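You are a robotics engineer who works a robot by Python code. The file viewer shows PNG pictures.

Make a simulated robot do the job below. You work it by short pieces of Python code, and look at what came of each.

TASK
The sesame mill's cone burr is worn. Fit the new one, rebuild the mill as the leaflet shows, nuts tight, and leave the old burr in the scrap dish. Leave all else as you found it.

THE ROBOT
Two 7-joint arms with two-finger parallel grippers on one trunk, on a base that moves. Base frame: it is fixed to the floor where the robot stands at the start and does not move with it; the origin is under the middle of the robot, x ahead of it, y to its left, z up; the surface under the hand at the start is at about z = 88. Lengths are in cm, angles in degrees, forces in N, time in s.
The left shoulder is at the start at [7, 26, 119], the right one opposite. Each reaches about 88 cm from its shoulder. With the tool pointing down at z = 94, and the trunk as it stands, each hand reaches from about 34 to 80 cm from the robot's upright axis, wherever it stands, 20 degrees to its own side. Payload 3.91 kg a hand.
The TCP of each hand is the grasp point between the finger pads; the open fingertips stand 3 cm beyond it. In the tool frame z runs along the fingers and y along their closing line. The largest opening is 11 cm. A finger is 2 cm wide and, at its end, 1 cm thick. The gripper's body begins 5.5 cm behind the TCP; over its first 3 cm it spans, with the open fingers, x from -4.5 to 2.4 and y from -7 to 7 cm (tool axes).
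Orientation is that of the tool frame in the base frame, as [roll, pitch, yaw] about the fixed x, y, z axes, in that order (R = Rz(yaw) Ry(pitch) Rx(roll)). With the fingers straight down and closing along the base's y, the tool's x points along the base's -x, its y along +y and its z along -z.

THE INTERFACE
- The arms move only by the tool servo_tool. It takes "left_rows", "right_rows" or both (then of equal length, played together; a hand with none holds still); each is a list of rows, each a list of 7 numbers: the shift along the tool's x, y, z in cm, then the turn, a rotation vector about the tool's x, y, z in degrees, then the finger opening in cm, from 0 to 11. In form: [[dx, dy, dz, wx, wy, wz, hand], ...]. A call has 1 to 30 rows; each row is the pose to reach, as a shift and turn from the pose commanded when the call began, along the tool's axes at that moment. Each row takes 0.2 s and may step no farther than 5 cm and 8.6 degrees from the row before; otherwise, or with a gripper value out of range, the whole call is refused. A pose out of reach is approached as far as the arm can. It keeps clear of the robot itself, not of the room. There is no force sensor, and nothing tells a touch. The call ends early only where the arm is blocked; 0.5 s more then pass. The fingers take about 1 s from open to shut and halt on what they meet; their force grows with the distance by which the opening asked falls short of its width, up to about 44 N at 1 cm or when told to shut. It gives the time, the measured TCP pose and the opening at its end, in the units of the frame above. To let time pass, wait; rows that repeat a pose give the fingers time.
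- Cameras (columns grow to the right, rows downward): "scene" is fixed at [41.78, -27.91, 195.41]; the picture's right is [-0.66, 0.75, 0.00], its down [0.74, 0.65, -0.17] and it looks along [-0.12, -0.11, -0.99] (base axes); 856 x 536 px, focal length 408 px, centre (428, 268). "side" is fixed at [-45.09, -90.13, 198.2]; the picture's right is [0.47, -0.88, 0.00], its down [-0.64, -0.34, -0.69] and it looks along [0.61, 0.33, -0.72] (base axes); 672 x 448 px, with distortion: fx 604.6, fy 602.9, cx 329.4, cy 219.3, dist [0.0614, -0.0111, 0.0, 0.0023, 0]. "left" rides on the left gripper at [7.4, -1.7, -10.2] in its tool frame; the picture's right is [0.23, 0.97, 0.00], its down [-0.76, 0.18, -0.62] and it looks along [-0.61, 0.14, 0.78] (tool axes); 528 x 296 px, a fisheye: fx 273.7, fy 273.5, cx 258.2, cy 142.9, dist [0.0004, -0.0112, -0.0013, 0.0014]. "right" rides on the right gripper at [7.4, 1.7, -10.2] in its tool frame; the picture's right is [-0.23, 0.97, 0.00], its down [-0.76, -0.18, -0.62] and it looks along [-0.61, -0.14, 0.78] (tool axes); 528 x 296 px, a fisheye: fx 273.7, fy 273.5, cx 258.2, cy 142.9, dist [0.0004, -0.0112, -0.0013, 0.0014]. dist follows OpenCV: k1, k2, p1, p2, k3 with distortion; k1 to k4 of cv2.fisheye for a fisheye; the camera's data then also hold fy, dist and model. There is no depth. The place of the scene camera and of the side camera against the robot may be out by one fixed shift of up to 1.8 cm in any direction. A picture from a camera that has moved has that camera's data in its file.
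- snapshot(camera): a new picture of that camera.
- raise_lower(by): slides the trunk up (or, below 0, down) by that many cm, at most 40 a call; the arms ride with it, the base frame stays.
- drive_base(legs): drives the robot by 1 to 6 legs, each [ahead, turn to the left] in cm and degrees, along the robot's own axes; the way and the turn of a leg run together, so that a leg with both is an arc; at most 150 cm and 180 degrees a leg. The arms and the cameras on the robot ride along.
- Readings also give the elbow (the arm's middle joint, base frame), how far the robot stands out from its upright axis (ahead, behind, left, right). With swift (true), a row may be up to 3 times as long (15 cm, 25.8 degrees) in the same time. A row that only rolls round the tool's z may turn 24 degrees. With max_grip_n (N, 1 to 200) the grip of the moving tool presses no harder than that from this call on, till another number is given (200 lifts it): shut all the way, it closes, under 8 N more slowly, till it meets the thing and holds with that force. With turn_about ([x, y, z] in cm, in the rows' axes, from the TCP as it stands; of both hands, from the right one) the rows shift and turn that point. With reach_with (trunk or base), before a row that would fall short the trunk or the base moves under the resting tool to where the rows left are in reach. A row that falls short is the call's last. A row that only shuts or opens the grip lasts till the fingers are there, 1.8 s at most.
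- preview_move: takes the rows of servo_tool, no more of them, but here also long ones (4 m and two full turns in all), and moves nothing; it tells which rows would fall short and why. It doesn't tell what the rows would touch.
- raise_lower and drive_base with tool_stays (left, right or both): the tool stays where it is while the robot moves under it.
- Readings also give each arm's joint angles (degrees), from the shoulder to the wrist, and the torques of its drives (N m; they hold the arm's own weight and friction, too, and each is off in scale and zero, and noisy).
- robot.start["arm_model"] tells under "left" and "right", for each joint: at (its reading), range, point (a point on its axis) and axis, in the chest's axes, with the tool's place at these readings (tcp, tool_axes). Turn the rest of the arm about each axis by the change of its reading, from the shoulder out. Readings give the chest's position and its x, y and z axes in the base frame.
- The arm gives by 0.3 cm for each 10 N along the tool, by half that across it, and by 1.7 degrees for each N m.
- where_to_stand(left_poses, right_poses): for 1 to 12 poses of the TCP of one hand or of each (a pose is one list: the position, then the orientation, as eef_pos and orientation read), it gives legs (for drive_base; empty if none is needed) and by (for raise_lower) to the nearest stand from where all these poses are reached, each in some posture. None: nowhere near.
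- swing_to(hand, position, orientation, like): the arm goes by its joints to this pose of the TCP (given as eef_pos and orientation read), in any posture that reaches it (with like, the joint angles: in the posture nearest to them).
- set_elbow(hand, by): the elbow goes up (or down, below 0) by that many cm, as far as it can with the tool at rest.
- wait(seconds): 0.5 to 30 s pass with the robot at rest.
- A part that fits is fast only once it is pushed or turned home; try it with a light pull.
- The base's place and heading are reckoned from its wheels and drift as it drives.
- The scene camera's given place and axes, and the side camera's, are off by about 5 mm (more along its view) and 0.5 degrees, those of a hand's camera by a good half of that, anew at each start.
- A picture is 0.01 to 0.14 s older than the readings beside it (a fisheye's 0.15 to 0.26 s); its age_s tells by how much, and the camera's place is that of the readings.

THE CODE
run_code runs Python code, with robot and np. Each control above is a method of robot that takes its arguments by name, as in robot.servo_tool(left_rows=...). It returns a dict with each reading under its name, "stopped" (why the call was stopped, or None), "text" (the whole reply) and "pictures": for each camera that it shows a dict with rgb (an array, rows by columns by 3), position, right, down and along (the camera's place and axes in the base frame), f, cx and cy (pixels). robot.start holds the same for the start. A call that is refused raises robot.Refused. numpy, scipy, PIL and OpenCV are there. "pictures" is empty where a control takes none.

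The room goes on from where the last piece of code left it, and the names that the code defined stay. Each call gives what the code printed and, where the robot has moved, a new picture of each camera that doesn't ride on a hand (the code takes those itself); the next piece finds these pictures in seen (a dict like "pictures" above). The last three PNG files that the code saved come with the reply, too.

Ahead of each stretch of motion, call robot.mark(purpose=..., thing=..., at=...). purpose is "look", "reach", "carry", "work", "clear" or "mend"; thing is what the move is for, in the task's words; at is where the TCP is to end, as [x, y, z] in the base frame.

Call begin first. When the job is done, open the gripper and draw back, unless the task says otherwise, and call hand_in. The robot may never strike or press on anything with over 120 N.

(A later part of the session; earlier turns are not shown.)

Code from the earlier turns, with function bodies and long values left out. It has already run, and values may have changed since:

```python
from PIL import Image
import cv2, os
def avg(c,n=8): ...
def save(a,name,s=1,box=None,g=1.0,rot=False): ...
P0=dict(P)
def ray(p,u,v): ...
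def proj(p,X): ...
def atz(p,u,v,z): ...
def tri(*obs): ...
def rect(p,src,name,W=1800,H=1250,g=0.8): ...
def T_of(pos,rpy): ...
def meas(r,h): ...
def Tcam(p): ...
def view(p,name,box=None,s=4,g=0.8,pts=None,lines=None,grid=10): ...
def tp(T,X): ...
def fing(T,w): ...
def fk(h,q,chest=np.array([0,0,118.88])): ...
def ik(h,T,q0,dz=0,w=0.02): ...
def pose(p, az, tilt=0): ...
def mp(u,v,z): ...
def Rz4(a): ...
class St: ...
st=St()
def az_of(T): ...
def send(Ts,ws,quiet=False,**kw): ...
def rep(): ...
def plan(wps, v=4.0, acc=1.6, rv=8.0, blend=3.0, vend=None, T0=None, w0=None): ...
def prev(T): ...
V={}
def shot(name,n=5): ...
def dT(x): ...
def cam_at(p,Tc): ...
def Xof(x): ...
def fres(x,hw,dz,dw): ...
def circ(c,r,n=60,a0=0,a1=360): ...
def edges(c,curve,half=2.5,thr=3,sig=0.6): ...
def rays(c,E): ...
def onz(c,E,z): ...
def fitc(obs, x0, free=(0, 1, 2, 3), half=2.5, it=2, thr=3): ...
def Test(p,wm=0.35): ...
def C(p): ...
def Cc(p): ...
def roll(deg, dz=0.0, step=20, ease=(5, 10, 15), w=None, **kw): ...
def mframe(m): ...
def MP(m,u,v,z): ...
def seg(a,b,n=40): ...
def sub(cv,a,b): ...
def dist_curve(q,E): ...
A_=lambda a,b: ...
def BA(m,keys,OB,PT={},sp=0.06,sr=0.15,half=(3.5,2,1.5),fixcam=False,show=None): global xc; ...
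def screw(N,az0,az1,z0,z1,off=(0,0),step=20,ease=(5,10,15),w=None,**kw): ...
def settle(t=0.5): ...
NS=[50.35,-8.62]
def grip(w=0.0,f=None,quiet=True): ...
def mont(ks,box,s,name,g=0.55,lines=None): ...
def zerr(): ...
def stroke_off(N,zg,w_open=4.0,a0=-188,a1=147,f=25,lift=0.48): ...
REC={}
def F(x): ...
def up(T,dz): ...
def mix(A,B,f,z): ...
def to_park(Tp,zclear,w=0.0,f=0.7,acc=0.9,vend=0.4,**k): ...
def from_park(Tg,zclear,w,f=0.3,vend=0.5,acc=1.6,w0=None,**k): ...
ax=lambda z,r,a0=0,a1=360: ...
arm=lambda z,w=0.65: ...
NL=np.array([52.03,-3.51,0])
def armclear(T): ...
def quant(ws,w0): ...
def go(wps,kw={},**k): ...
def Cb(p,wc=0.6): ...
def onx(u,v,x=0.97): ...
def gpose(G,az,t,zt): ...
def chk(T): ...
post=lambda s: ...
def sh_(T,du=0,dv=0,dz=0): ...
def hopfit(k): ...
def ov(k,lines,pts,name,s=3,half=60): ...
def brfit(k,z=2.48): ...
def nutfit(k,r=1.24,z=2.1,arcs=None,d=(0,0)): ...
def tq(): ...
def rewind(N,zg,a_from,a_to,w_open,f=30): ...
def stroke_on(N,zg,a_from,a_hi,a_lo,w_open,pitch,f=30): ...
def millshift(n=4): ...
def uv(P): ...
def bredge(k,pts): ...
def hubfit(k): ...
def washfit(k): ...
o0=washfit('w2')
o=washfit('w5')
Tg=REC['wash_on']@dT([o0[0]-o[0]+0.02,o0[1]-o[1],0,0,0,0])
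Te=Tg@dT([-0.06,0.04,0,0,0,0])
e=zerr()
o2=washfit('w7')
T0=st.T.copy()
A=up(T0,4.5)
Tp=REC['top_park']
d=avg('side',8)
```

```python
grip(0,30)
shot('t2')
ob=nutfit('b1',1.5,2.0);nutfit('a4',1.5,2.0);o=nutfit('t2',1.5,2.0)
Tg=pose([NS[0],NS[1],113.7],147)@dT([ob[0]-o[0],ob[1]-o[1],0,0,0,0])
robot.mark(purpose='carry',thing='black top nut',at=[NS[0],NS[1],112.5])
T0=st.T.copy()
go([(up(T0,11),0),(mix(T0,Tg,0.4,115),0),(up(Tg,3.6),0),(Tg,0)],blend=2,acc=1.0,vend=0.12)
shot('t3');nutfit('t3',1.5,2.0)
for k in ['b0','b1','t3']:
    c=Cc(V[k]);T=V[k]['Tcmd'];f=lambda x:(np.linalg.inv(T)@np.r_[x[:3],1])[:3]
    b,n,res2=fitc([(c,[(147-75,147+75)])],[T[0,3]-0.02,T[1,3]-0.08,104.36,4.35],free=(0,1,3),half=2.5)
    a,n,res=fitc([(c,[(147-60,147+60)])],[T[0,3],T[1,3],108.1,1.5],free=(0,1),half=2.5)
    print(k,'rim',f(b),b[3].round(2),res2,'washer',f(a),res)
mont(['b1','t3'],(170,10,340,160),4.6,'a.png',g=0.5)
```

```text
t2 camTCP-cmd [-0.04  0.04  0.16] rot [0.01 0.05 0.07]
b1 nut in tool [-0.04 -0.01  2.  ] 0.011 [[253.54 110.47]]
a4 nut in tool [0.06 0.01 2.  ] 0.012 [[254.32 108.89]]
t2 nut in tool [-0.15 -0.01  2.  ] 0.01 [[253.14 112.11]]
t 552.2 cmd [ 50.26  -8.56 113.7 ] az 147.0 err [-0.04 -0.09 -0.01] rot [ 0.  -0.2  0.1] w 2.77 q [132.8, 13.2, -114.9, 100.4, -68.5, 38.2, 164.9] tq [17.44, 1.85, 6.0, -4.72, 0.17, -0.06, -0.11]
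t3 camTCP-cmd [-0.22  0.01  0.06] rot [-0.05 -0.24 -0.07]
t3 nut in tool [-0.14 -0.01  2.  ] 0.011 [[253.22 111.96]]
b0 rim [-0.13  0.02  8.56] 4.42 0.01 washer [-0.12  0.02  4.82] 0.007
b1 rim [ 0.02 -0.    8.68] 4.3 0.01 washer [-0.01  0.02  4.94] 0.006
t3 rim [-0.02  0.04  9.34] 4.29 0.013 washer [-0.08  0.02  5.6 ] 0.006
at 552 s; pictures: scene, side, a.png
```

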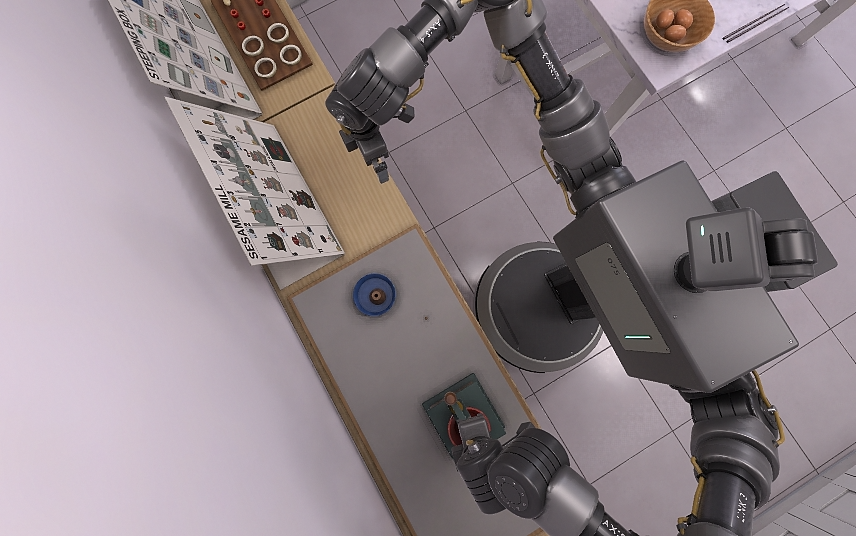

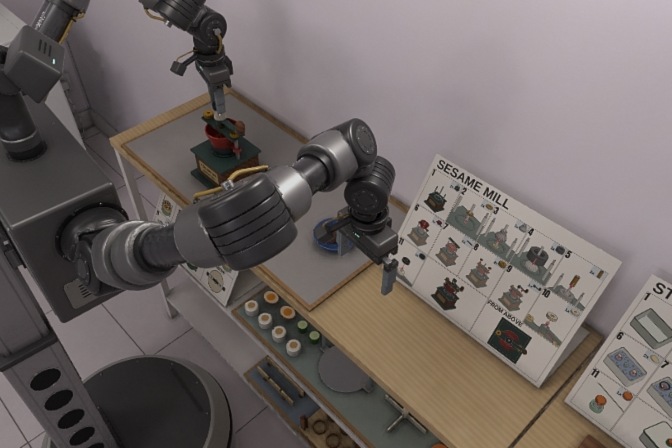

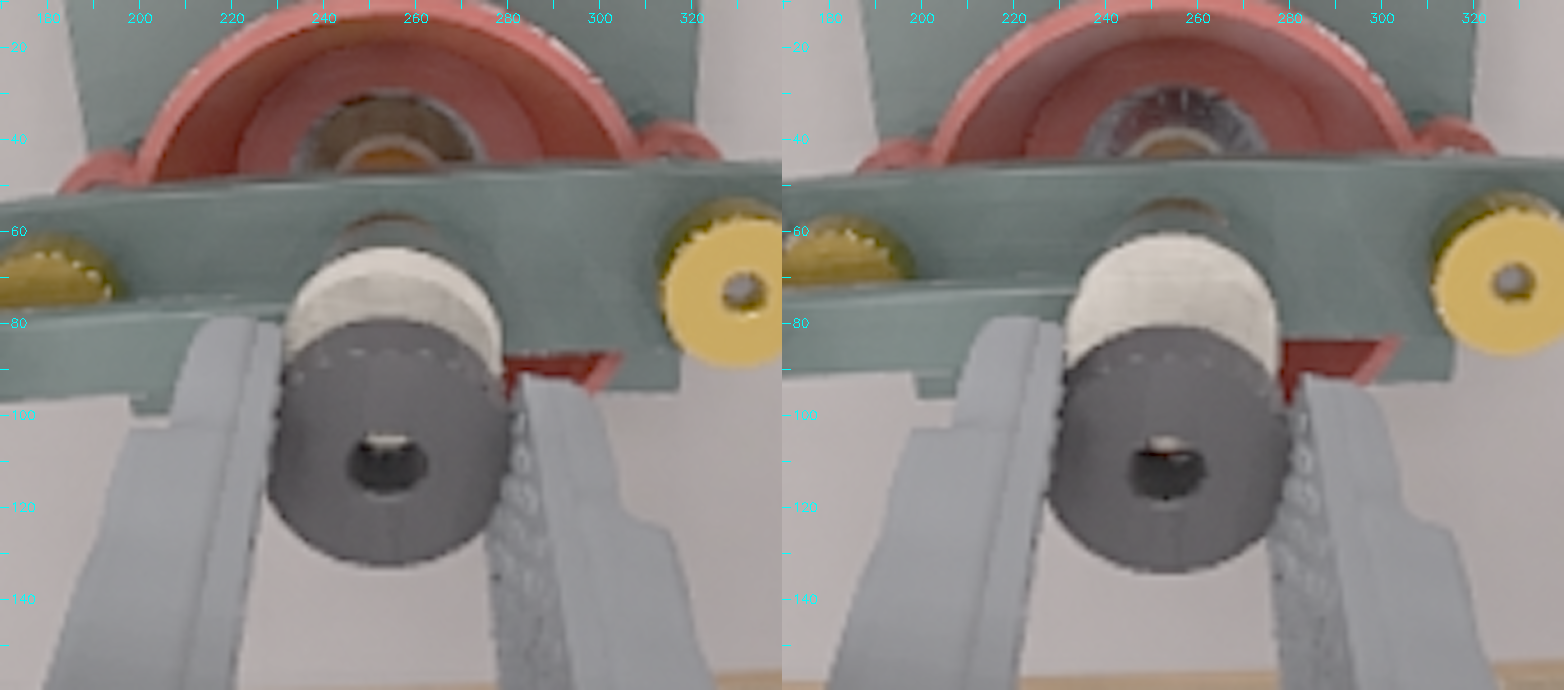

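```python
Te=st.T@dT([0.01,0.03,0,0,0,0])
go([(up(Te,-0.4),0),(up(Te,112.42-113.7),0)],v=0.35,acc=0.2,vend=0.1,blend=0.15)
print('zerr',zerr());shot('t4');o=nutfit('t4',1.5,2.0)
mont(['b0','t4'],(205,45,305,145),7,'a.png',g=0.5)
```

```text
t 553.7 cmd [ 50.27  -8.53 112.42] az 147.0 err [-0.02  0.02  0.07] rot [ 0.1 -0.1  0.1] w 2.77 q [131.5, 13.4, -114.8, 101.2, -68.1, 36.6, 165.6] tq [15.61, 0.41, 5.33, -4.07, 0.2, 0.04, -0.19]
zerr 0.12828951442551784
t4 camTCP-cmd [ 0.07 -0.07  0.09] rot [ 0.07 -0.07 -0.06]
t4 nut in tool [-0.14 -0.01  2.  ] 0.013 [[253.1  111.89]]
at 554 s; pictures: scene, side, a.png
```

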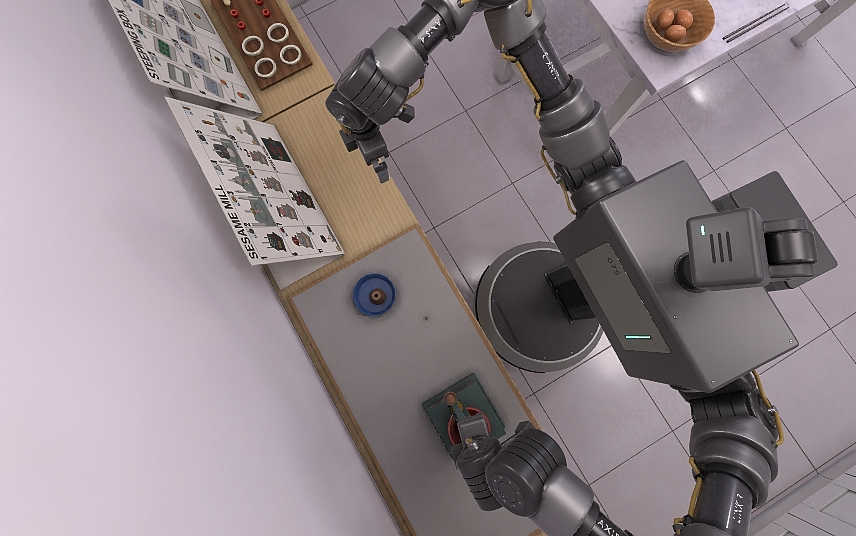

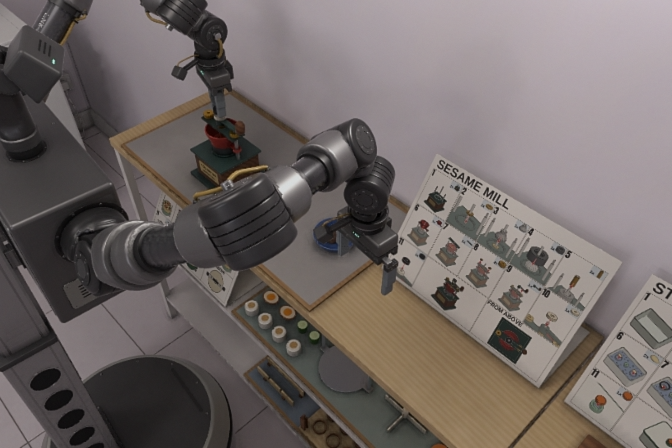

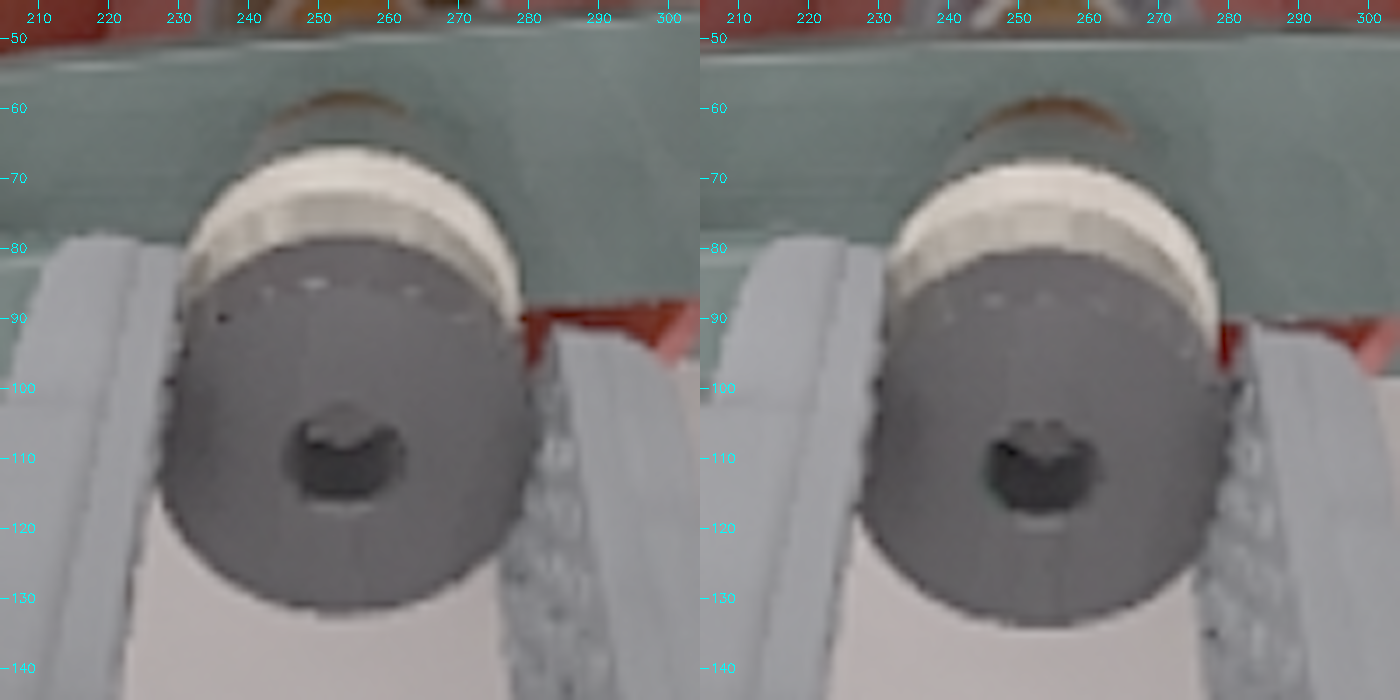

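```python
robot.mark(purpose='work',thing='black top nut',at=[NS[0],NS[1],112.1])
NS2=[50.34,-8.6]
screw(NS2,147,-188,112.42,112.33,off=(-0.08,-0.01),step=22,ease=(7,14))
print('zerr',zerr());shot('t5');nutfit('t5',1.5,2.0)
send([up(st.T,0.35)]*2,[0,0])
print('zerr',zerr())
mont(['a4','t5'],(170,10,340,160),4.6,'a.png',g=0.5)
```

```text
t 557.8 cmd [ 50.26  -8.58 112.33] az 172.0 err [-0.09  0.04 -0.02] rot [ 0.1 -0.1 -0.1] w 2.77 q [140.6, 8.3, -131.4, 103.6, -47.3, 41.5, -162.8] tq [15.64, 1.33, 3.76, -4.47, 0.45, -0.15, -0.17]
zerr 0.1683071461173995
t5 camTCP-cmd [-0.15 -0.08  0.26] rot [ 0.05 -0.06 -0.05]
t5 nut in tool [-0.14 -0.01  2.  ] 0.011 [[253.17 111.9 ]]
t 558.2 cmd [ 50.26  -8.58 112.68] az 172.0 err [-0.08  0.03 -0.37] rot [ 0. -0. -0.] w 2.77 q [140.7, 8.3, -131.4, 103.6, -47.4, 41.7, -162.9] tq [19.37, 3.41, 5.41, -6.65, 0.12, -0.1, -0.17]
zerr -0.1827910015319958
at 558 s; pictures: scene, side, a.png
```

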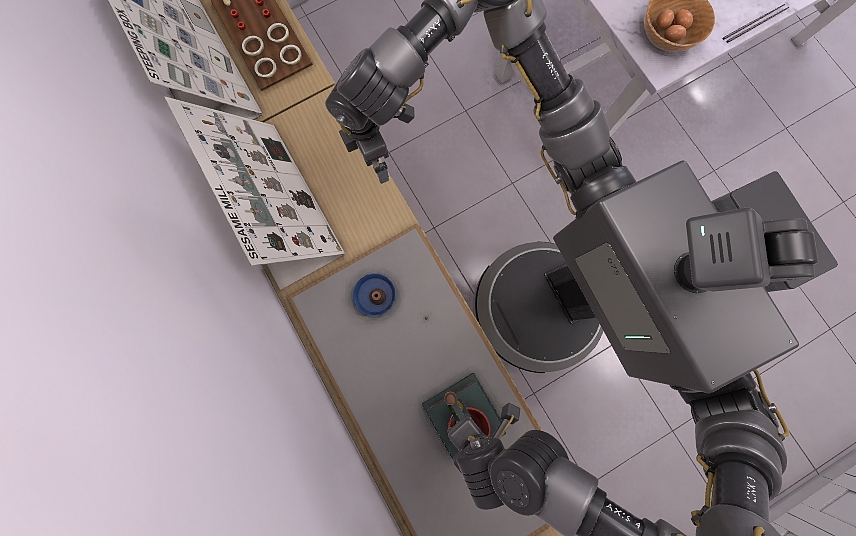

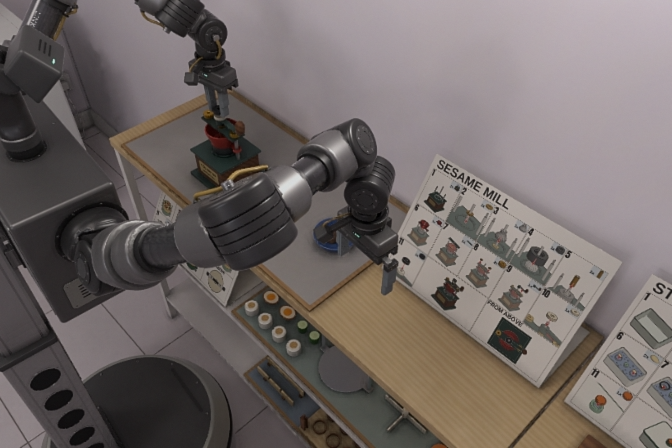

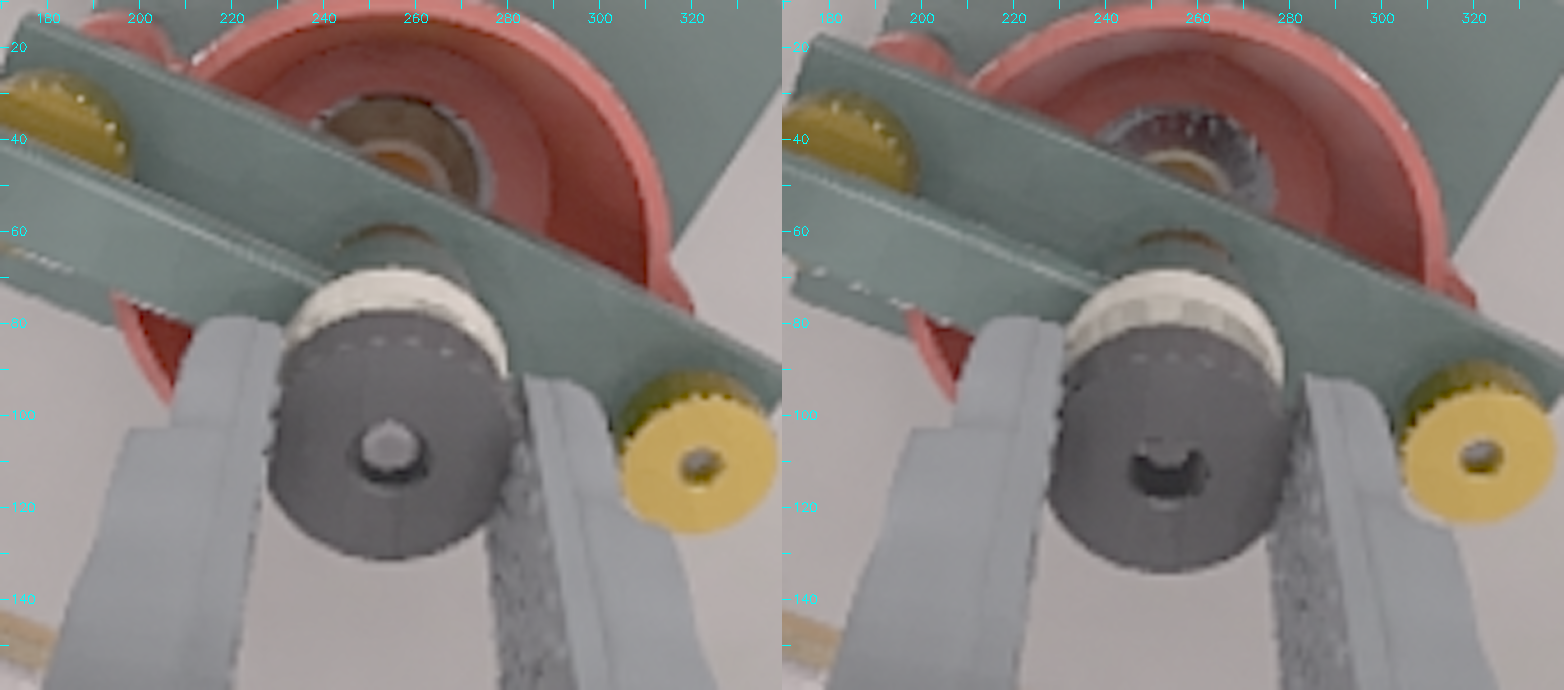

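```python
for i,zg in enumerate([112.48,112.36,112.24]):
    stroke_on(NS2,zg,-188,147,-188,4.0,0.125,f=25);shot('t1%d'%i)
    if abs(tq()[0]+0.15)>0.13 or st.r['stopped']: break
mont(['a4','t10','t11','t12'][:i+2],(190,40,300,140),3.6,'a.png',g=0.5)
view(avg('scene',5),'c.png',(405,360,525,480),8,g=0.7);
```

```text
t 569.2 z 112.36 zerr -0.21 tq,rot (-0.16, -0.1) w 2.9 None
t10 camTCP-cmd [-0.09 -0.19 -0.26] rot [ 0.03 -0.02 -0.25]
t 580.0 z 112.24 zerr 0.04 tq,rot (-0.21, 0.3) w 2.88 None
t11 camTCP-cmd [-0.17  0.01 -0.02] rot [-0.09 -0.11  0.19]
t 590.5 z 112.12 zerr 0.00 tq,rot (-0.17, 0.1) w 2.78 None
t12 camTCP-cmd [-0.07 -0.11  0.01] rot [ 0.18 -0.11  0.15]
at 590 s; pictures: scene, side, a.png, c.png
```

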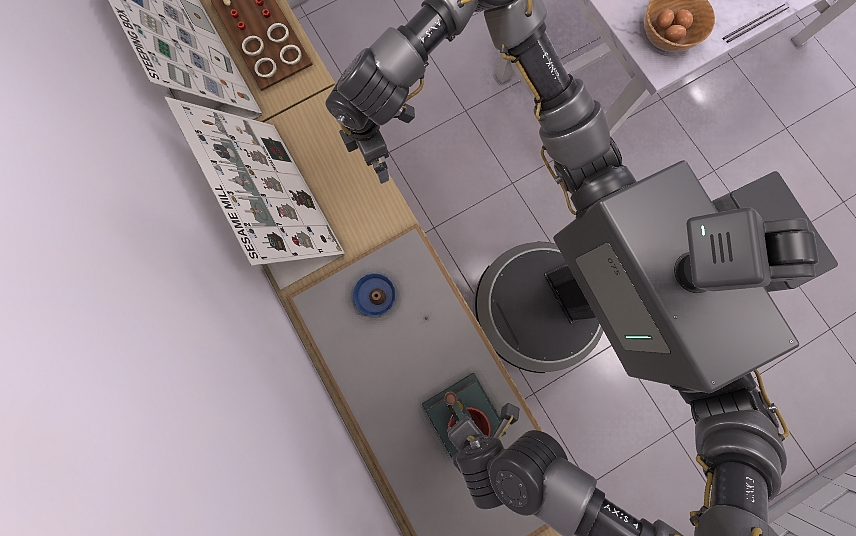

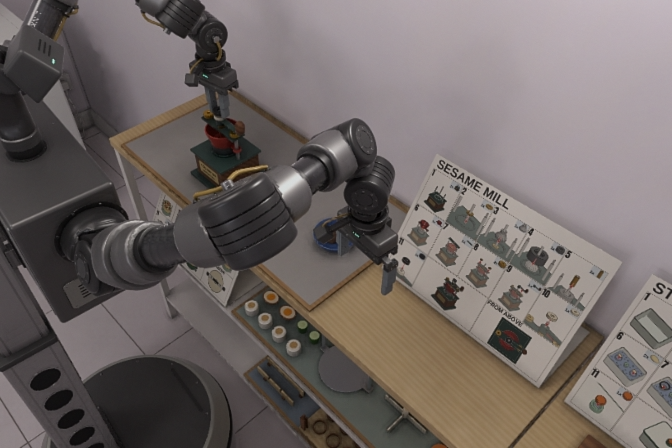

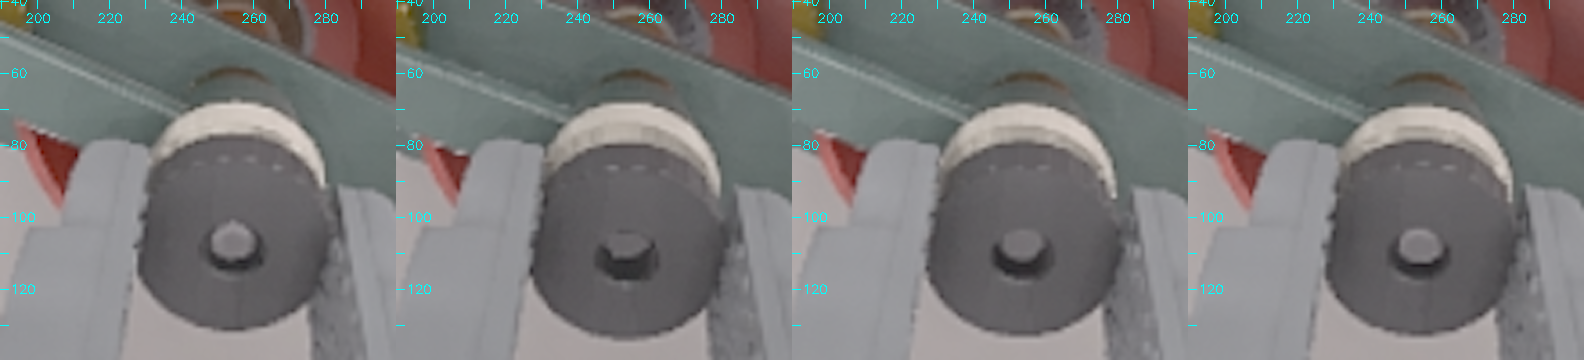

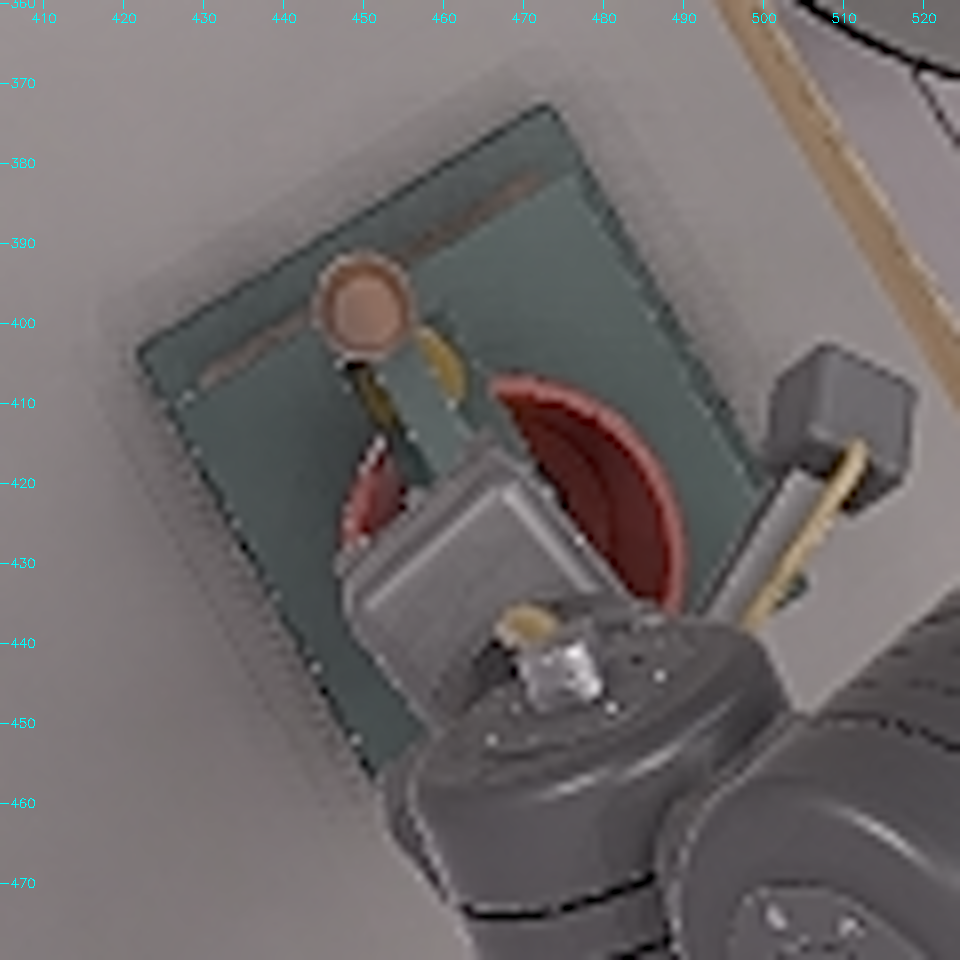

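```python
def knob():
    a=avg('scene',3)['rgb'];x0,y0=425,380;s=a[y0:440,x0:505]
    R,G,B=s[...,0],s[...,1],s[...,2]
    mk=((R>G*1.15)&(R<G*1.6)&(B>G*0.78)&(R>95)).astype(np.uint8);mk=cv2.morphologyEx(mk,cv2.MORPH_OPEN,np.ones((4,4),np.uint8))
    n,l,stt,ce=cv2.connectedComponentsWithStats(mk)
    if n<2: return None
    j=1+np.argmax(stt[1:,4]);return (ce[j]+[x0,y0]).round(1),int(stt[j,4])
k0=knob();print(k0)
rewind(NS2,112.1,-188,139,4.0,f=40)
print('grip',tq(),st.r['left_gripper_width'])
az=139;z=112.1;w0=st.r['left_gripper_width']
for d in [45,35,35,35]:
    screw(NS2,az,az-d,z,z-d/2880,step=14,ease=(6,),quiet=True);az-=d;z-=d/2880
    t,r=tq();kk=knob();print(az,'tq',t,'rot',r,'zerr %.2f'%zerr(),st.r['left_gripper_width'],st.r['stopped'],kk)
    if t<-0.505 or st.r['stopped'] or abs(st.r['left_gripper_width']-w0)>0.05 or (kk and kk[1]>50 and np.linalg.norm(kk[0]-k0[0])>2.5): break
shot('t13')
mont(['t12','t13'],(170,10,340,160),4.6,'a.png',g=0.5)
view(avg('scene',5),'c.png',(405,360,525,480),8,g=0.7);
```

```text
(array([452.1, 398.9]), 32)
grip (-0.23, -0.2) 2.75
94 tq -0.2 rot 0.3 zerr -0.06 2.75 None (array([452.5, 399.1]), 35)
59 tq -0.3 rot 0.0 zerr 0.02 2.75 None (array([452.5, 399.5]), 39)
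24 tq -0.74 rot -1.0 zerr -0.08 2.87 None (array([452.5, 399. ]), 34)
t13 camTCP-cmd [-0.2  -0.07 -0.13] rot [ 0.27  0.17 -0.93]
at 600 s; pictures: scene, side, a.png, c.png
```

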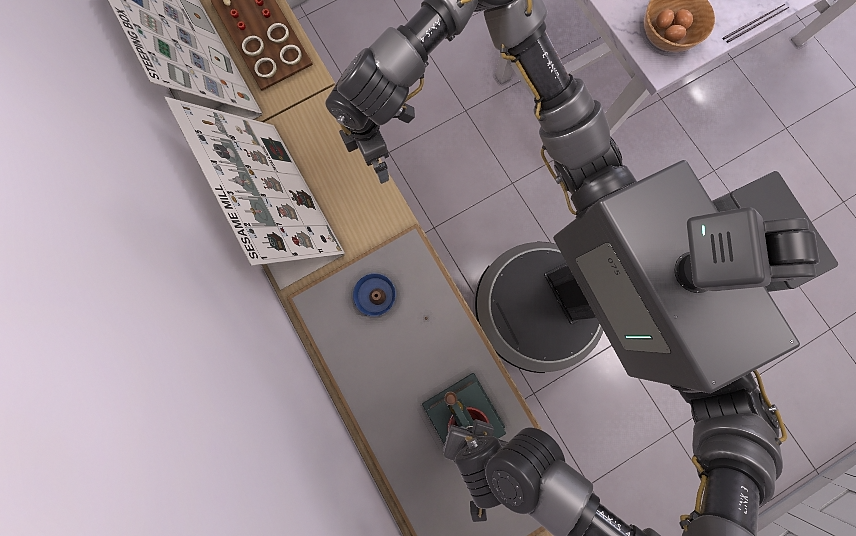

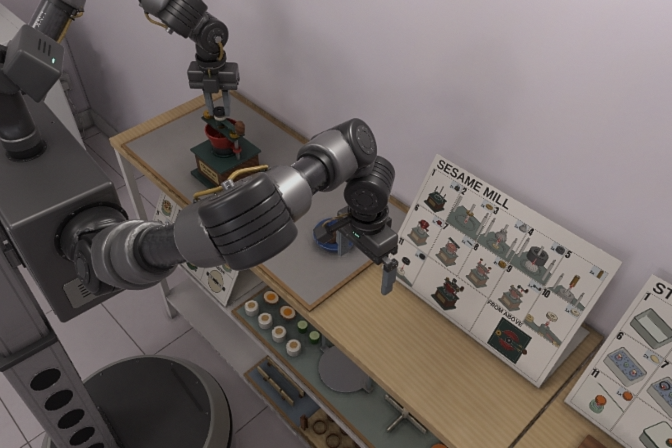

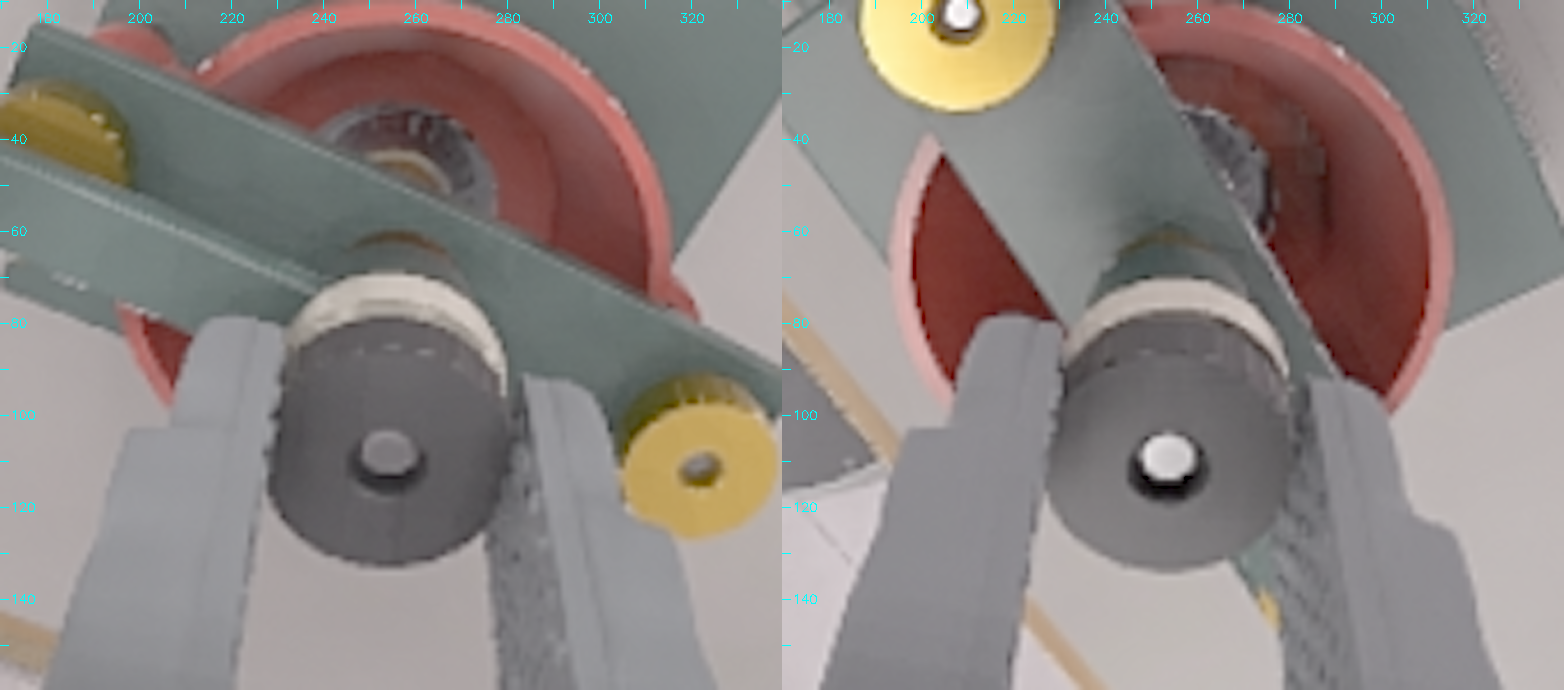

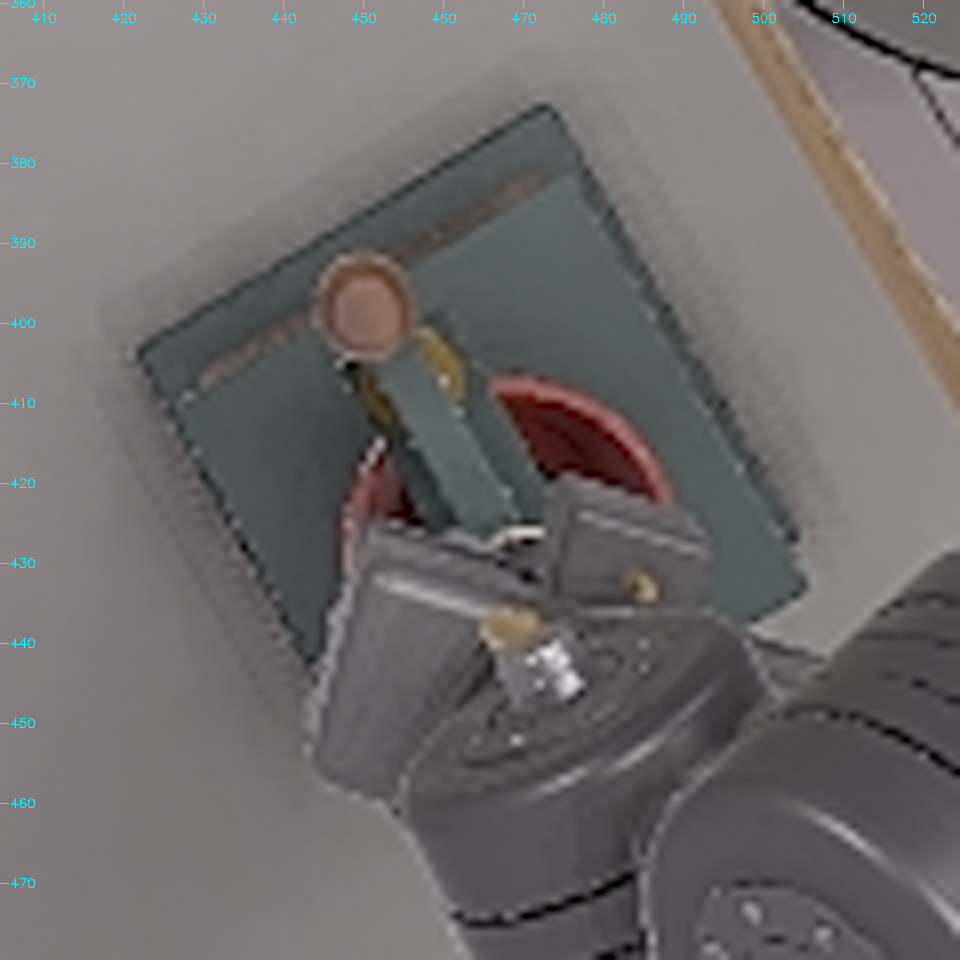

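```python
for k in ['a1','a2','a2b','a3','a4','a5','a6','a7','a8','a9','b0','b1','t4','t5','t10','t11','t12','t13','n1','n2','n13','n18_5','n19','r2','r14','r15']:
    p=V[k];print(k,p['Tcmd'][:3,3],round(az_of(p['Tcmd'])),p['w'],'z',p['Tm'][2,3].round(2))
def crop(k,c,h=16,s=16,g=0.7): return view(V[k],None,(c[0]-h,c[1]-h,c[0]+h,c[1]+h),s,g=g,grid=5)
Image.fromarray(np.hstack([crop(k,(254,110),12,16,0.5) for k in ['a4','a5','t12','t13']])).save('a.png')
Image.fromarray(np.hstack([crop(k,(331,73),22,16) for k in ['b0','t4']])).save('b.png')
Image.fromarray(np.vstack([np.hstack([crop(k,(254,110),12,16,0.6) for k in ks]) for ks in (['n2','n13','n18_5','n19'],['r2','r12','r14','r15'])])).save('c.png')
```

```text
a1 [ 43.   -8.6 117. ] 176 7.07 z 116.97
a2 [ 50.65  -8.6  114.3 ] 172 5.02 z 114.13
a2b [ 50.65  -8.6  114.3 ] 172 5.02 z 114.13
a3 [ 50.48  -8.65 112.1 ] 176 4.01 z 111.98
a4 [ 50.44  -8.6  112.1 ] 176 2.81 z 112.01
a5 [ 50.44  -8.6  112.15] -94 2.81 z 111.99
a6 [ 50.43  -8.66 112.35] 140 2.81 z 112.0
a7 [ 50.35  -8.62 112.5 ] 147 2.79 z 112.34
a8 [ 50.35  -8.62 112.75] 147 2.79 z 112.34
a9 [ 50.35  -8.62 112.8 ] 147 2.88 z 112.45
b0 [ 50.35  -8.62 112.92] 147 2.89 z 112.54
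b1 [ 50.35  -8.62 113.04] 147 2.76 z 112.91
t4 [ 50.27  -8.53 112.42] 147 2.77 z 112.49
t5 [ 50.26  -8.58 112.33] 172 2.77 z 112.31
t10 [ 50.34  -8.6  112.36] 172 2.9 z 112.11
t11 [ 50.34  -8.6  112.24] 172 2.88 z 112.25
t12 [ 50.34  -8.6  112.12] 172 2.78 z 112.02
t13 [ 50.34  -8.6  112.06] 24 2.87 z 111.94
n1 [ 52.01  -3.52 111.  ] 179 3.83 z 111.01
n2 [ 52.03  -3.51 108.6 ] 176 2.35 z 108.49
n13 [ 52.03  -3.51 108.59] 176 2.41 z 108.5
n18_5 [ 52.03  -3.51 108.6 ] -120 2.29 z 108.58
n19 [ 52.03  -3.51 108.6 ] -120 3.79 z 108.37
r2 [ 48.68 -13.69 108.6 ] 169 2.39 z 108.41
r14 [ 48.68 -13.71 108.48] -105 2.28 z 108.25
r15 [ 48.68 -13.71 108.48] -105 3.78 z 108.4
at 600 s; pictures: a.png, b.png, c.png
```

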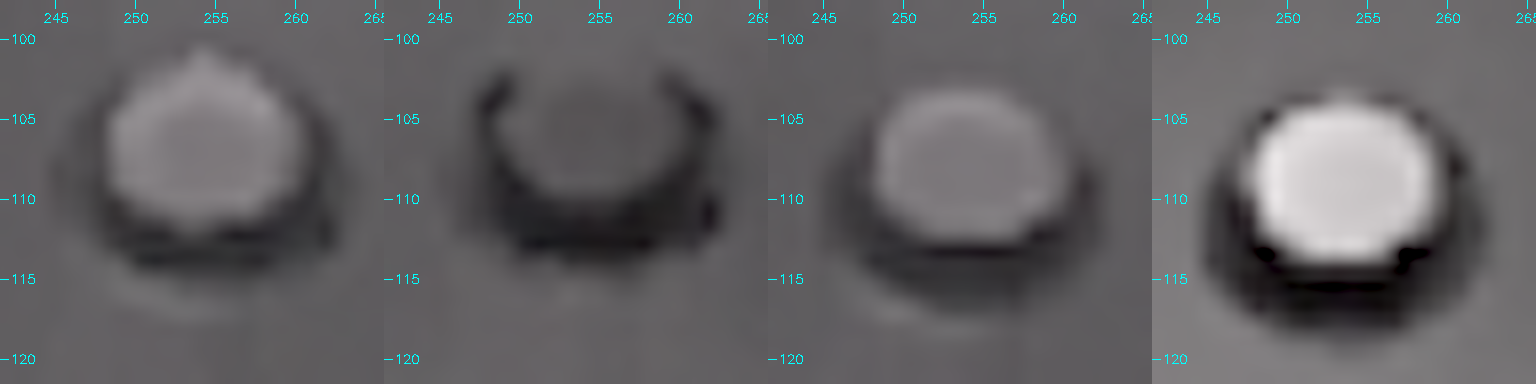

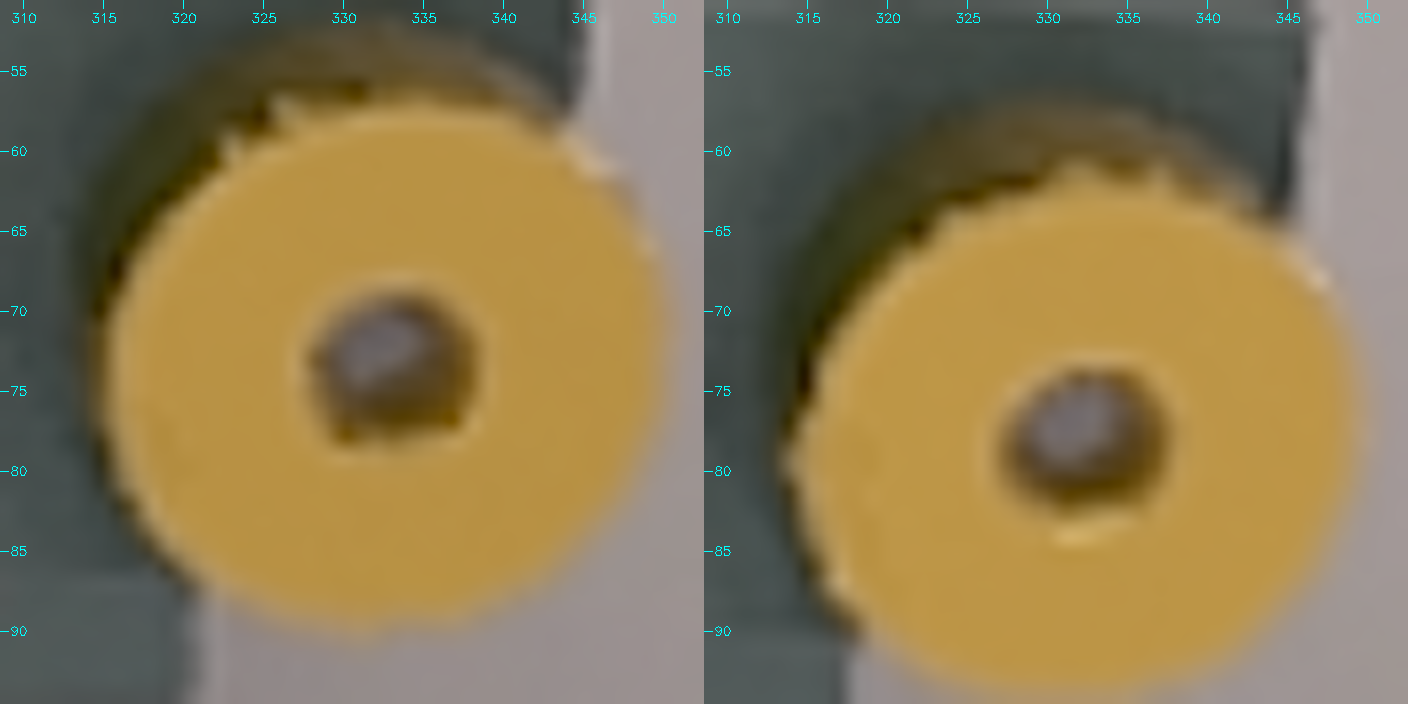

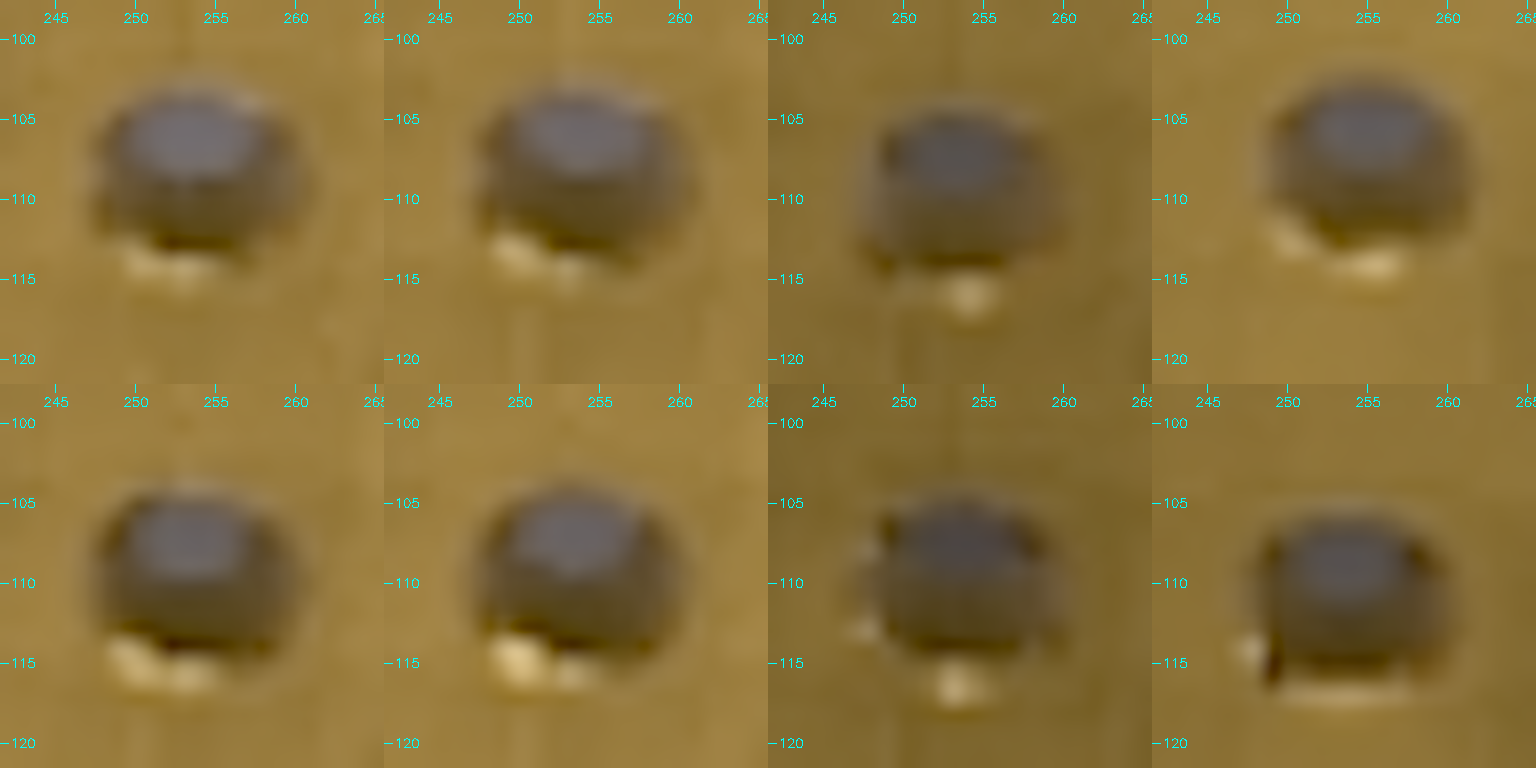

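```python
from scipy.ndimage import map_coordinates
import io,contextlib
def depth_px(k,r=1.24,z=2.1):
    with contextlib.redirect_stdout(io.StringIO()): o=nutfit(k,r,z)
    c=Cc(V[k]);q=proj(c,[(V[k]['Tcmd']@np.r_[o,1])[:3]])[0]
    a=V[k]['rgb'];vs=np.arange(-9,8,0.05)
    pr=np.stack([np.mean([map_coordinates(a[...,ch],[q[1]+vs,np.full_like(vs,q[0]+du)],order=3) for du in (-1.5,-.75,0,.75,1.5)],0) for ch in range(3)],1)
    return vs,pr,q
out={}
import matplotlib
```

```text
Traceback (most recent call last):
  File "code142", line 10, in <module>
    import matplotlib
ModuleNotFoundError: No module named 'matplotlib'
at 600 s; pictures: none, as the robot has not moved
```

```python
def edge_px(k,r=1.24,z=2.1,lo=-4.5,hi=2.5):
    vs,pr,q=depth_px(k,r,z)
    y=pr@np.array([0.3,0.59,0.11]);b=pr[:,2]
    res=[]
    for s in (y,b):
        g=-np.gradient(s,vs);mk=(vs>lo)&(vs<hi);i=np.argmax(g*mk);w=(np.abs(vs-vs[i])<1.2)*np.clip(g,0,None)**2
        res.append(round(float((vs*w).sum()/w.sum()),2))
    return res,q.round(2)
for grp in ([('n9',333),('n10',666),('n11',999),('n12',1284),('n13',1332),('n14',1332),('n15',1477),('n16_0',1494),('n17_2',1511),('n18_0',1523),('n18_2',1547),('n18_3',1559),('n18_4',1571),('n18_5',1583),('n19',1583),('n2','orig'),('n3','orig-333'),('nl0','orig-666'),('nl1','orig-999')],
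            [('r9',334),('r10',668),('r11',1002),('r12',1336),('r13',1518),('r14',1554),('r15',1554),('r2','orig'),('r3','orig-334'),('nr0','orig-668')]):
    for k,th in grp: print(k,th,*edge_px(k))
    print()
for k,th in [('t5',335),('t10',670),('t11',1005),('t12',1340),('t13',1440),('a3','orig'),('a4','orig'),('a5','orig-90'),('a6','orig-324'),('a7','orig-659')]:
    print(k,th,*edge_px(k,1.5,2.0,-3,5))
```

```text
n9 333 [-4.98, -4.92] [253.84 108.38]
n10 666 [-5.08, -2.36] [253.86 108.48]
n11 999 [-0.6, -0.67] [253.85 109.  ]
n12 1284 [-0.43, -0.5] [253.85 108.73]
n13 1332 [-0.31, -0.36] [253.89 108.7 ]
n14 1332 [-0.39, -0.44] [253.67 108.73]
n15 1477 [-0.72, -0.72] [253.99 109.15]
n16_0 1494 [-0.46, -0.45] [253.78 110.03]
n17_2 1511 [-0.91, -0.9] [253.65 110.63]
n18_0 1523 [-0.54, -0.52] [253.45 110.24]
n18_2 1547 [2.78, -0.65] [253.23 110.42]
n18_3 1559 [2.75, 0.6] [253.28 110.44]
n18_4 1571 [2.81, 2.73] [253.24 110.37]
n18_5 1583 [-0.53, -0.55] [253.35 110.17]
n19 1583 [0.31, 0.2] [254.7  108.01]
n2 orig [-0.28, -0.29] [253.98 108.74]
n3 orig-333 [-0.74, -0.87] [253.84 107.81]
nl0 orig-666 [-5.1, -1.46] [253.79 107.18]
nl1 orig-999 [-5.12, 2.68] [253.19 109.4 ]

r9 334 [2.83, 2.72] [254.01 110.33]
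r10 668 [-5.28, 2.99] [254.04 109.91]
r11 1002 [-1.41, -1.45] [253.96 109.84]
r12 1336 [-0.47, -0.48] [253.74 109.91]
r13 1518 [-0.66, -0.66] [253.88 110.17]
r14 1554 [2.25, -1.31] [253.35 110.97]
r15 1554 [-0.96, -1.04] [253.51 112.04]
r2 orig [-0.46, -0.44] [253.71 110.03]
r3 orig-334 [-1.33, -1.32] [253.46 109.81]
nr0 orig-668 [-5.25, -1.62] [254.   108.76]

t5 335 [-1.07, -1.08] [253.17 111.9 ]
t10 670 [-0.62, -0.62] [253.79 111.54]
t11 1005 [1.48, 1.48] [253.54 110.5 ]
t12 1340 [1.99, 1.99] [253.76 110.39]
t13 1440 [2.0, 2.0] [253.65 111.55]
a3 orig [2.45, 2.45] [255.76 107.14]
a4 orig [2.2, 2.2] [254.32 108.89]
a5 orig-90 [1.7, 1.7] [254.05 107.99]
a6 orig-324 [0.86, 0.86] [254.52 107.91]
a7 orig-659 [0.24, 0.25] [253.94 109.35]
at 600 s; pictures: none, as the robot has not moved
```

```python
def tipoff(k,N=NL):
    c=C(V[k]);P=np.array([N[0]-0.07,N[1]-0.07,106.5]);q=proj(c,[P])[0]
    if not(25<q[0]<500 and 12<q[1]<170): return None
    a=V[k]['rgb'];g=np.arange(-0.8,0.801,0.01);X,Y=np.meshgrid(g,g)
    def samp(P):
        Q=proj(c,np.stack([P[0]+X.ravel(),P[1]+Y.ravel(),np.full(X.size,P[2])],1))
        return np.stack([map_coordinates(a[...,ch],[Q[:,1],Q[:,0]],order=3).reshape(X.shape) for ch in range(3)],-1)
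    Rr=np.hypot(X,Y)
    for it in range(4):
        S=samp(P);bg=np.median(S[(Rr>0.6)&(Rr<0.8)],0)
        h=np.clip((bg[0]-S[...,0])/bg[0],0,None)*(Rr<0.55);h=np.minimum(h,0.25)*(h>0.08)
        if h.sum()==0: return None
        P[:2]+=[(h*X).sum()/h.sum(),(h*Y).sum()/h.sum()]
    S=samp(P);b=(S[...,2]-S[...,0]*bg[2]/bg[0])*(Rr<0.5);b=np.clip(b-0.45*b.max(),0,None)
    o=np.array([(b*X).sum(),(b*Y).sum()])/b.sum()
    d=c['position']-P;dh=d[:2]/np.linalg.norm(d[:2]);tan=np.linalg.norm(d[:2])/d[2]
    return round(float(o@dh/tan),3),round(float(tan),2),bg.round(0),S
ims=[]
for k in ['a2','a3','a4','a6','a7','a8','a9','b0','b1','n1','k1','k2','w1','w2',None,'t3','t4','t5','t10','t11','t12','t13','k7','k8','k9','k10','w6','w8','w9','r7','r8','r9','r12']:
    if k is None: print();continue
    r=tipoff(k)
    if r: print(k,round(az_of(V[k]['Tcmd'])),V[k]['Tcmd'][2,3].round(1),r[:3])
```

```text
a2 172 114.3 (0.319, 0.58, array([152., 108.,  37.]))
a3 176 112.1 (0.014, 0.69, array([138.,  98.,  34.]))
a4 176 112.1 (0.191, 0.7, array([150., 107.,  36.]))
a6 140 112.4 (0.271, 0.52, array([163., 117.,  40.]))
a7 147 112.5 (0.246, 0.56, array([158., 113.,  39.]))
a8 147 112.8 (0.231, 0.56, array([156., 111.,  38.]))
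a9 147 112.8 (0.239, 0.54, array([152., 109.,  37.]))
b0 147 112.9 (0.274, 0.54, array([160., 115.,  39.]))
b1 147 113.0 (0.171, 0.53, array([159., 114.,  39.]))
n1 179 111.0 (0.26, 0.51, array([141.,  99.,  33.]))

t3 147 113.7 (0.217, 0.52, array([162., 116.,  40.]))
t4 147 112.4 (0.225, 0.56, array([166., 119.,  41.]))
t5 172 112.3 (0.318, 0.67, array([146., 104.,  35.]))
t10 172 112.4 (0.237, 0.67, array([145., 103.,  34.]))
t11 172 112.2 (0.248, 0.69, array([151., 108.,  36.]))
t12 172 112.1 (0.251, 0.69, array([150., 107.,  36.]))
t13 24 112.1 (0.023, 0.26, array([225., 169.,  57.]))
r7 143 110.2 (0.276, 0.87, array([159., 113.,  39.]))
r8 143 108.8 (0.098, 0.95, array([155., 111.,  38.]))
r9 169 108.7 (-0.253, 1.21, array([147., 105.,  37.]))
r12 169 108.6 (-0.106, 1.22, array([150., 107.,  38.]))
at 600 s; pictures: none, as the robot has not moved
```

```python
d=avg('side',12);s=avg('scene',8)
box=(195,98,255,158)
Image.fromarray(np.hstack([view(P0['side'],None,box,13,g=0.55),view(d,None,box,13,g=0.55)])).save('a.png')
box=(435,380,505,470)
Image.fromarray(np.hstack([view(P0['scene'],None,box,10,g=0.7),view(s,None,box,10,g=0.7)])).save('b.png')
mont(['a3','a4','t12'],(215,50,295,110),6.5,'c.png',g=0.6)
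```

```text
at 600 s; pictures: a.png, b.png, c.png
```

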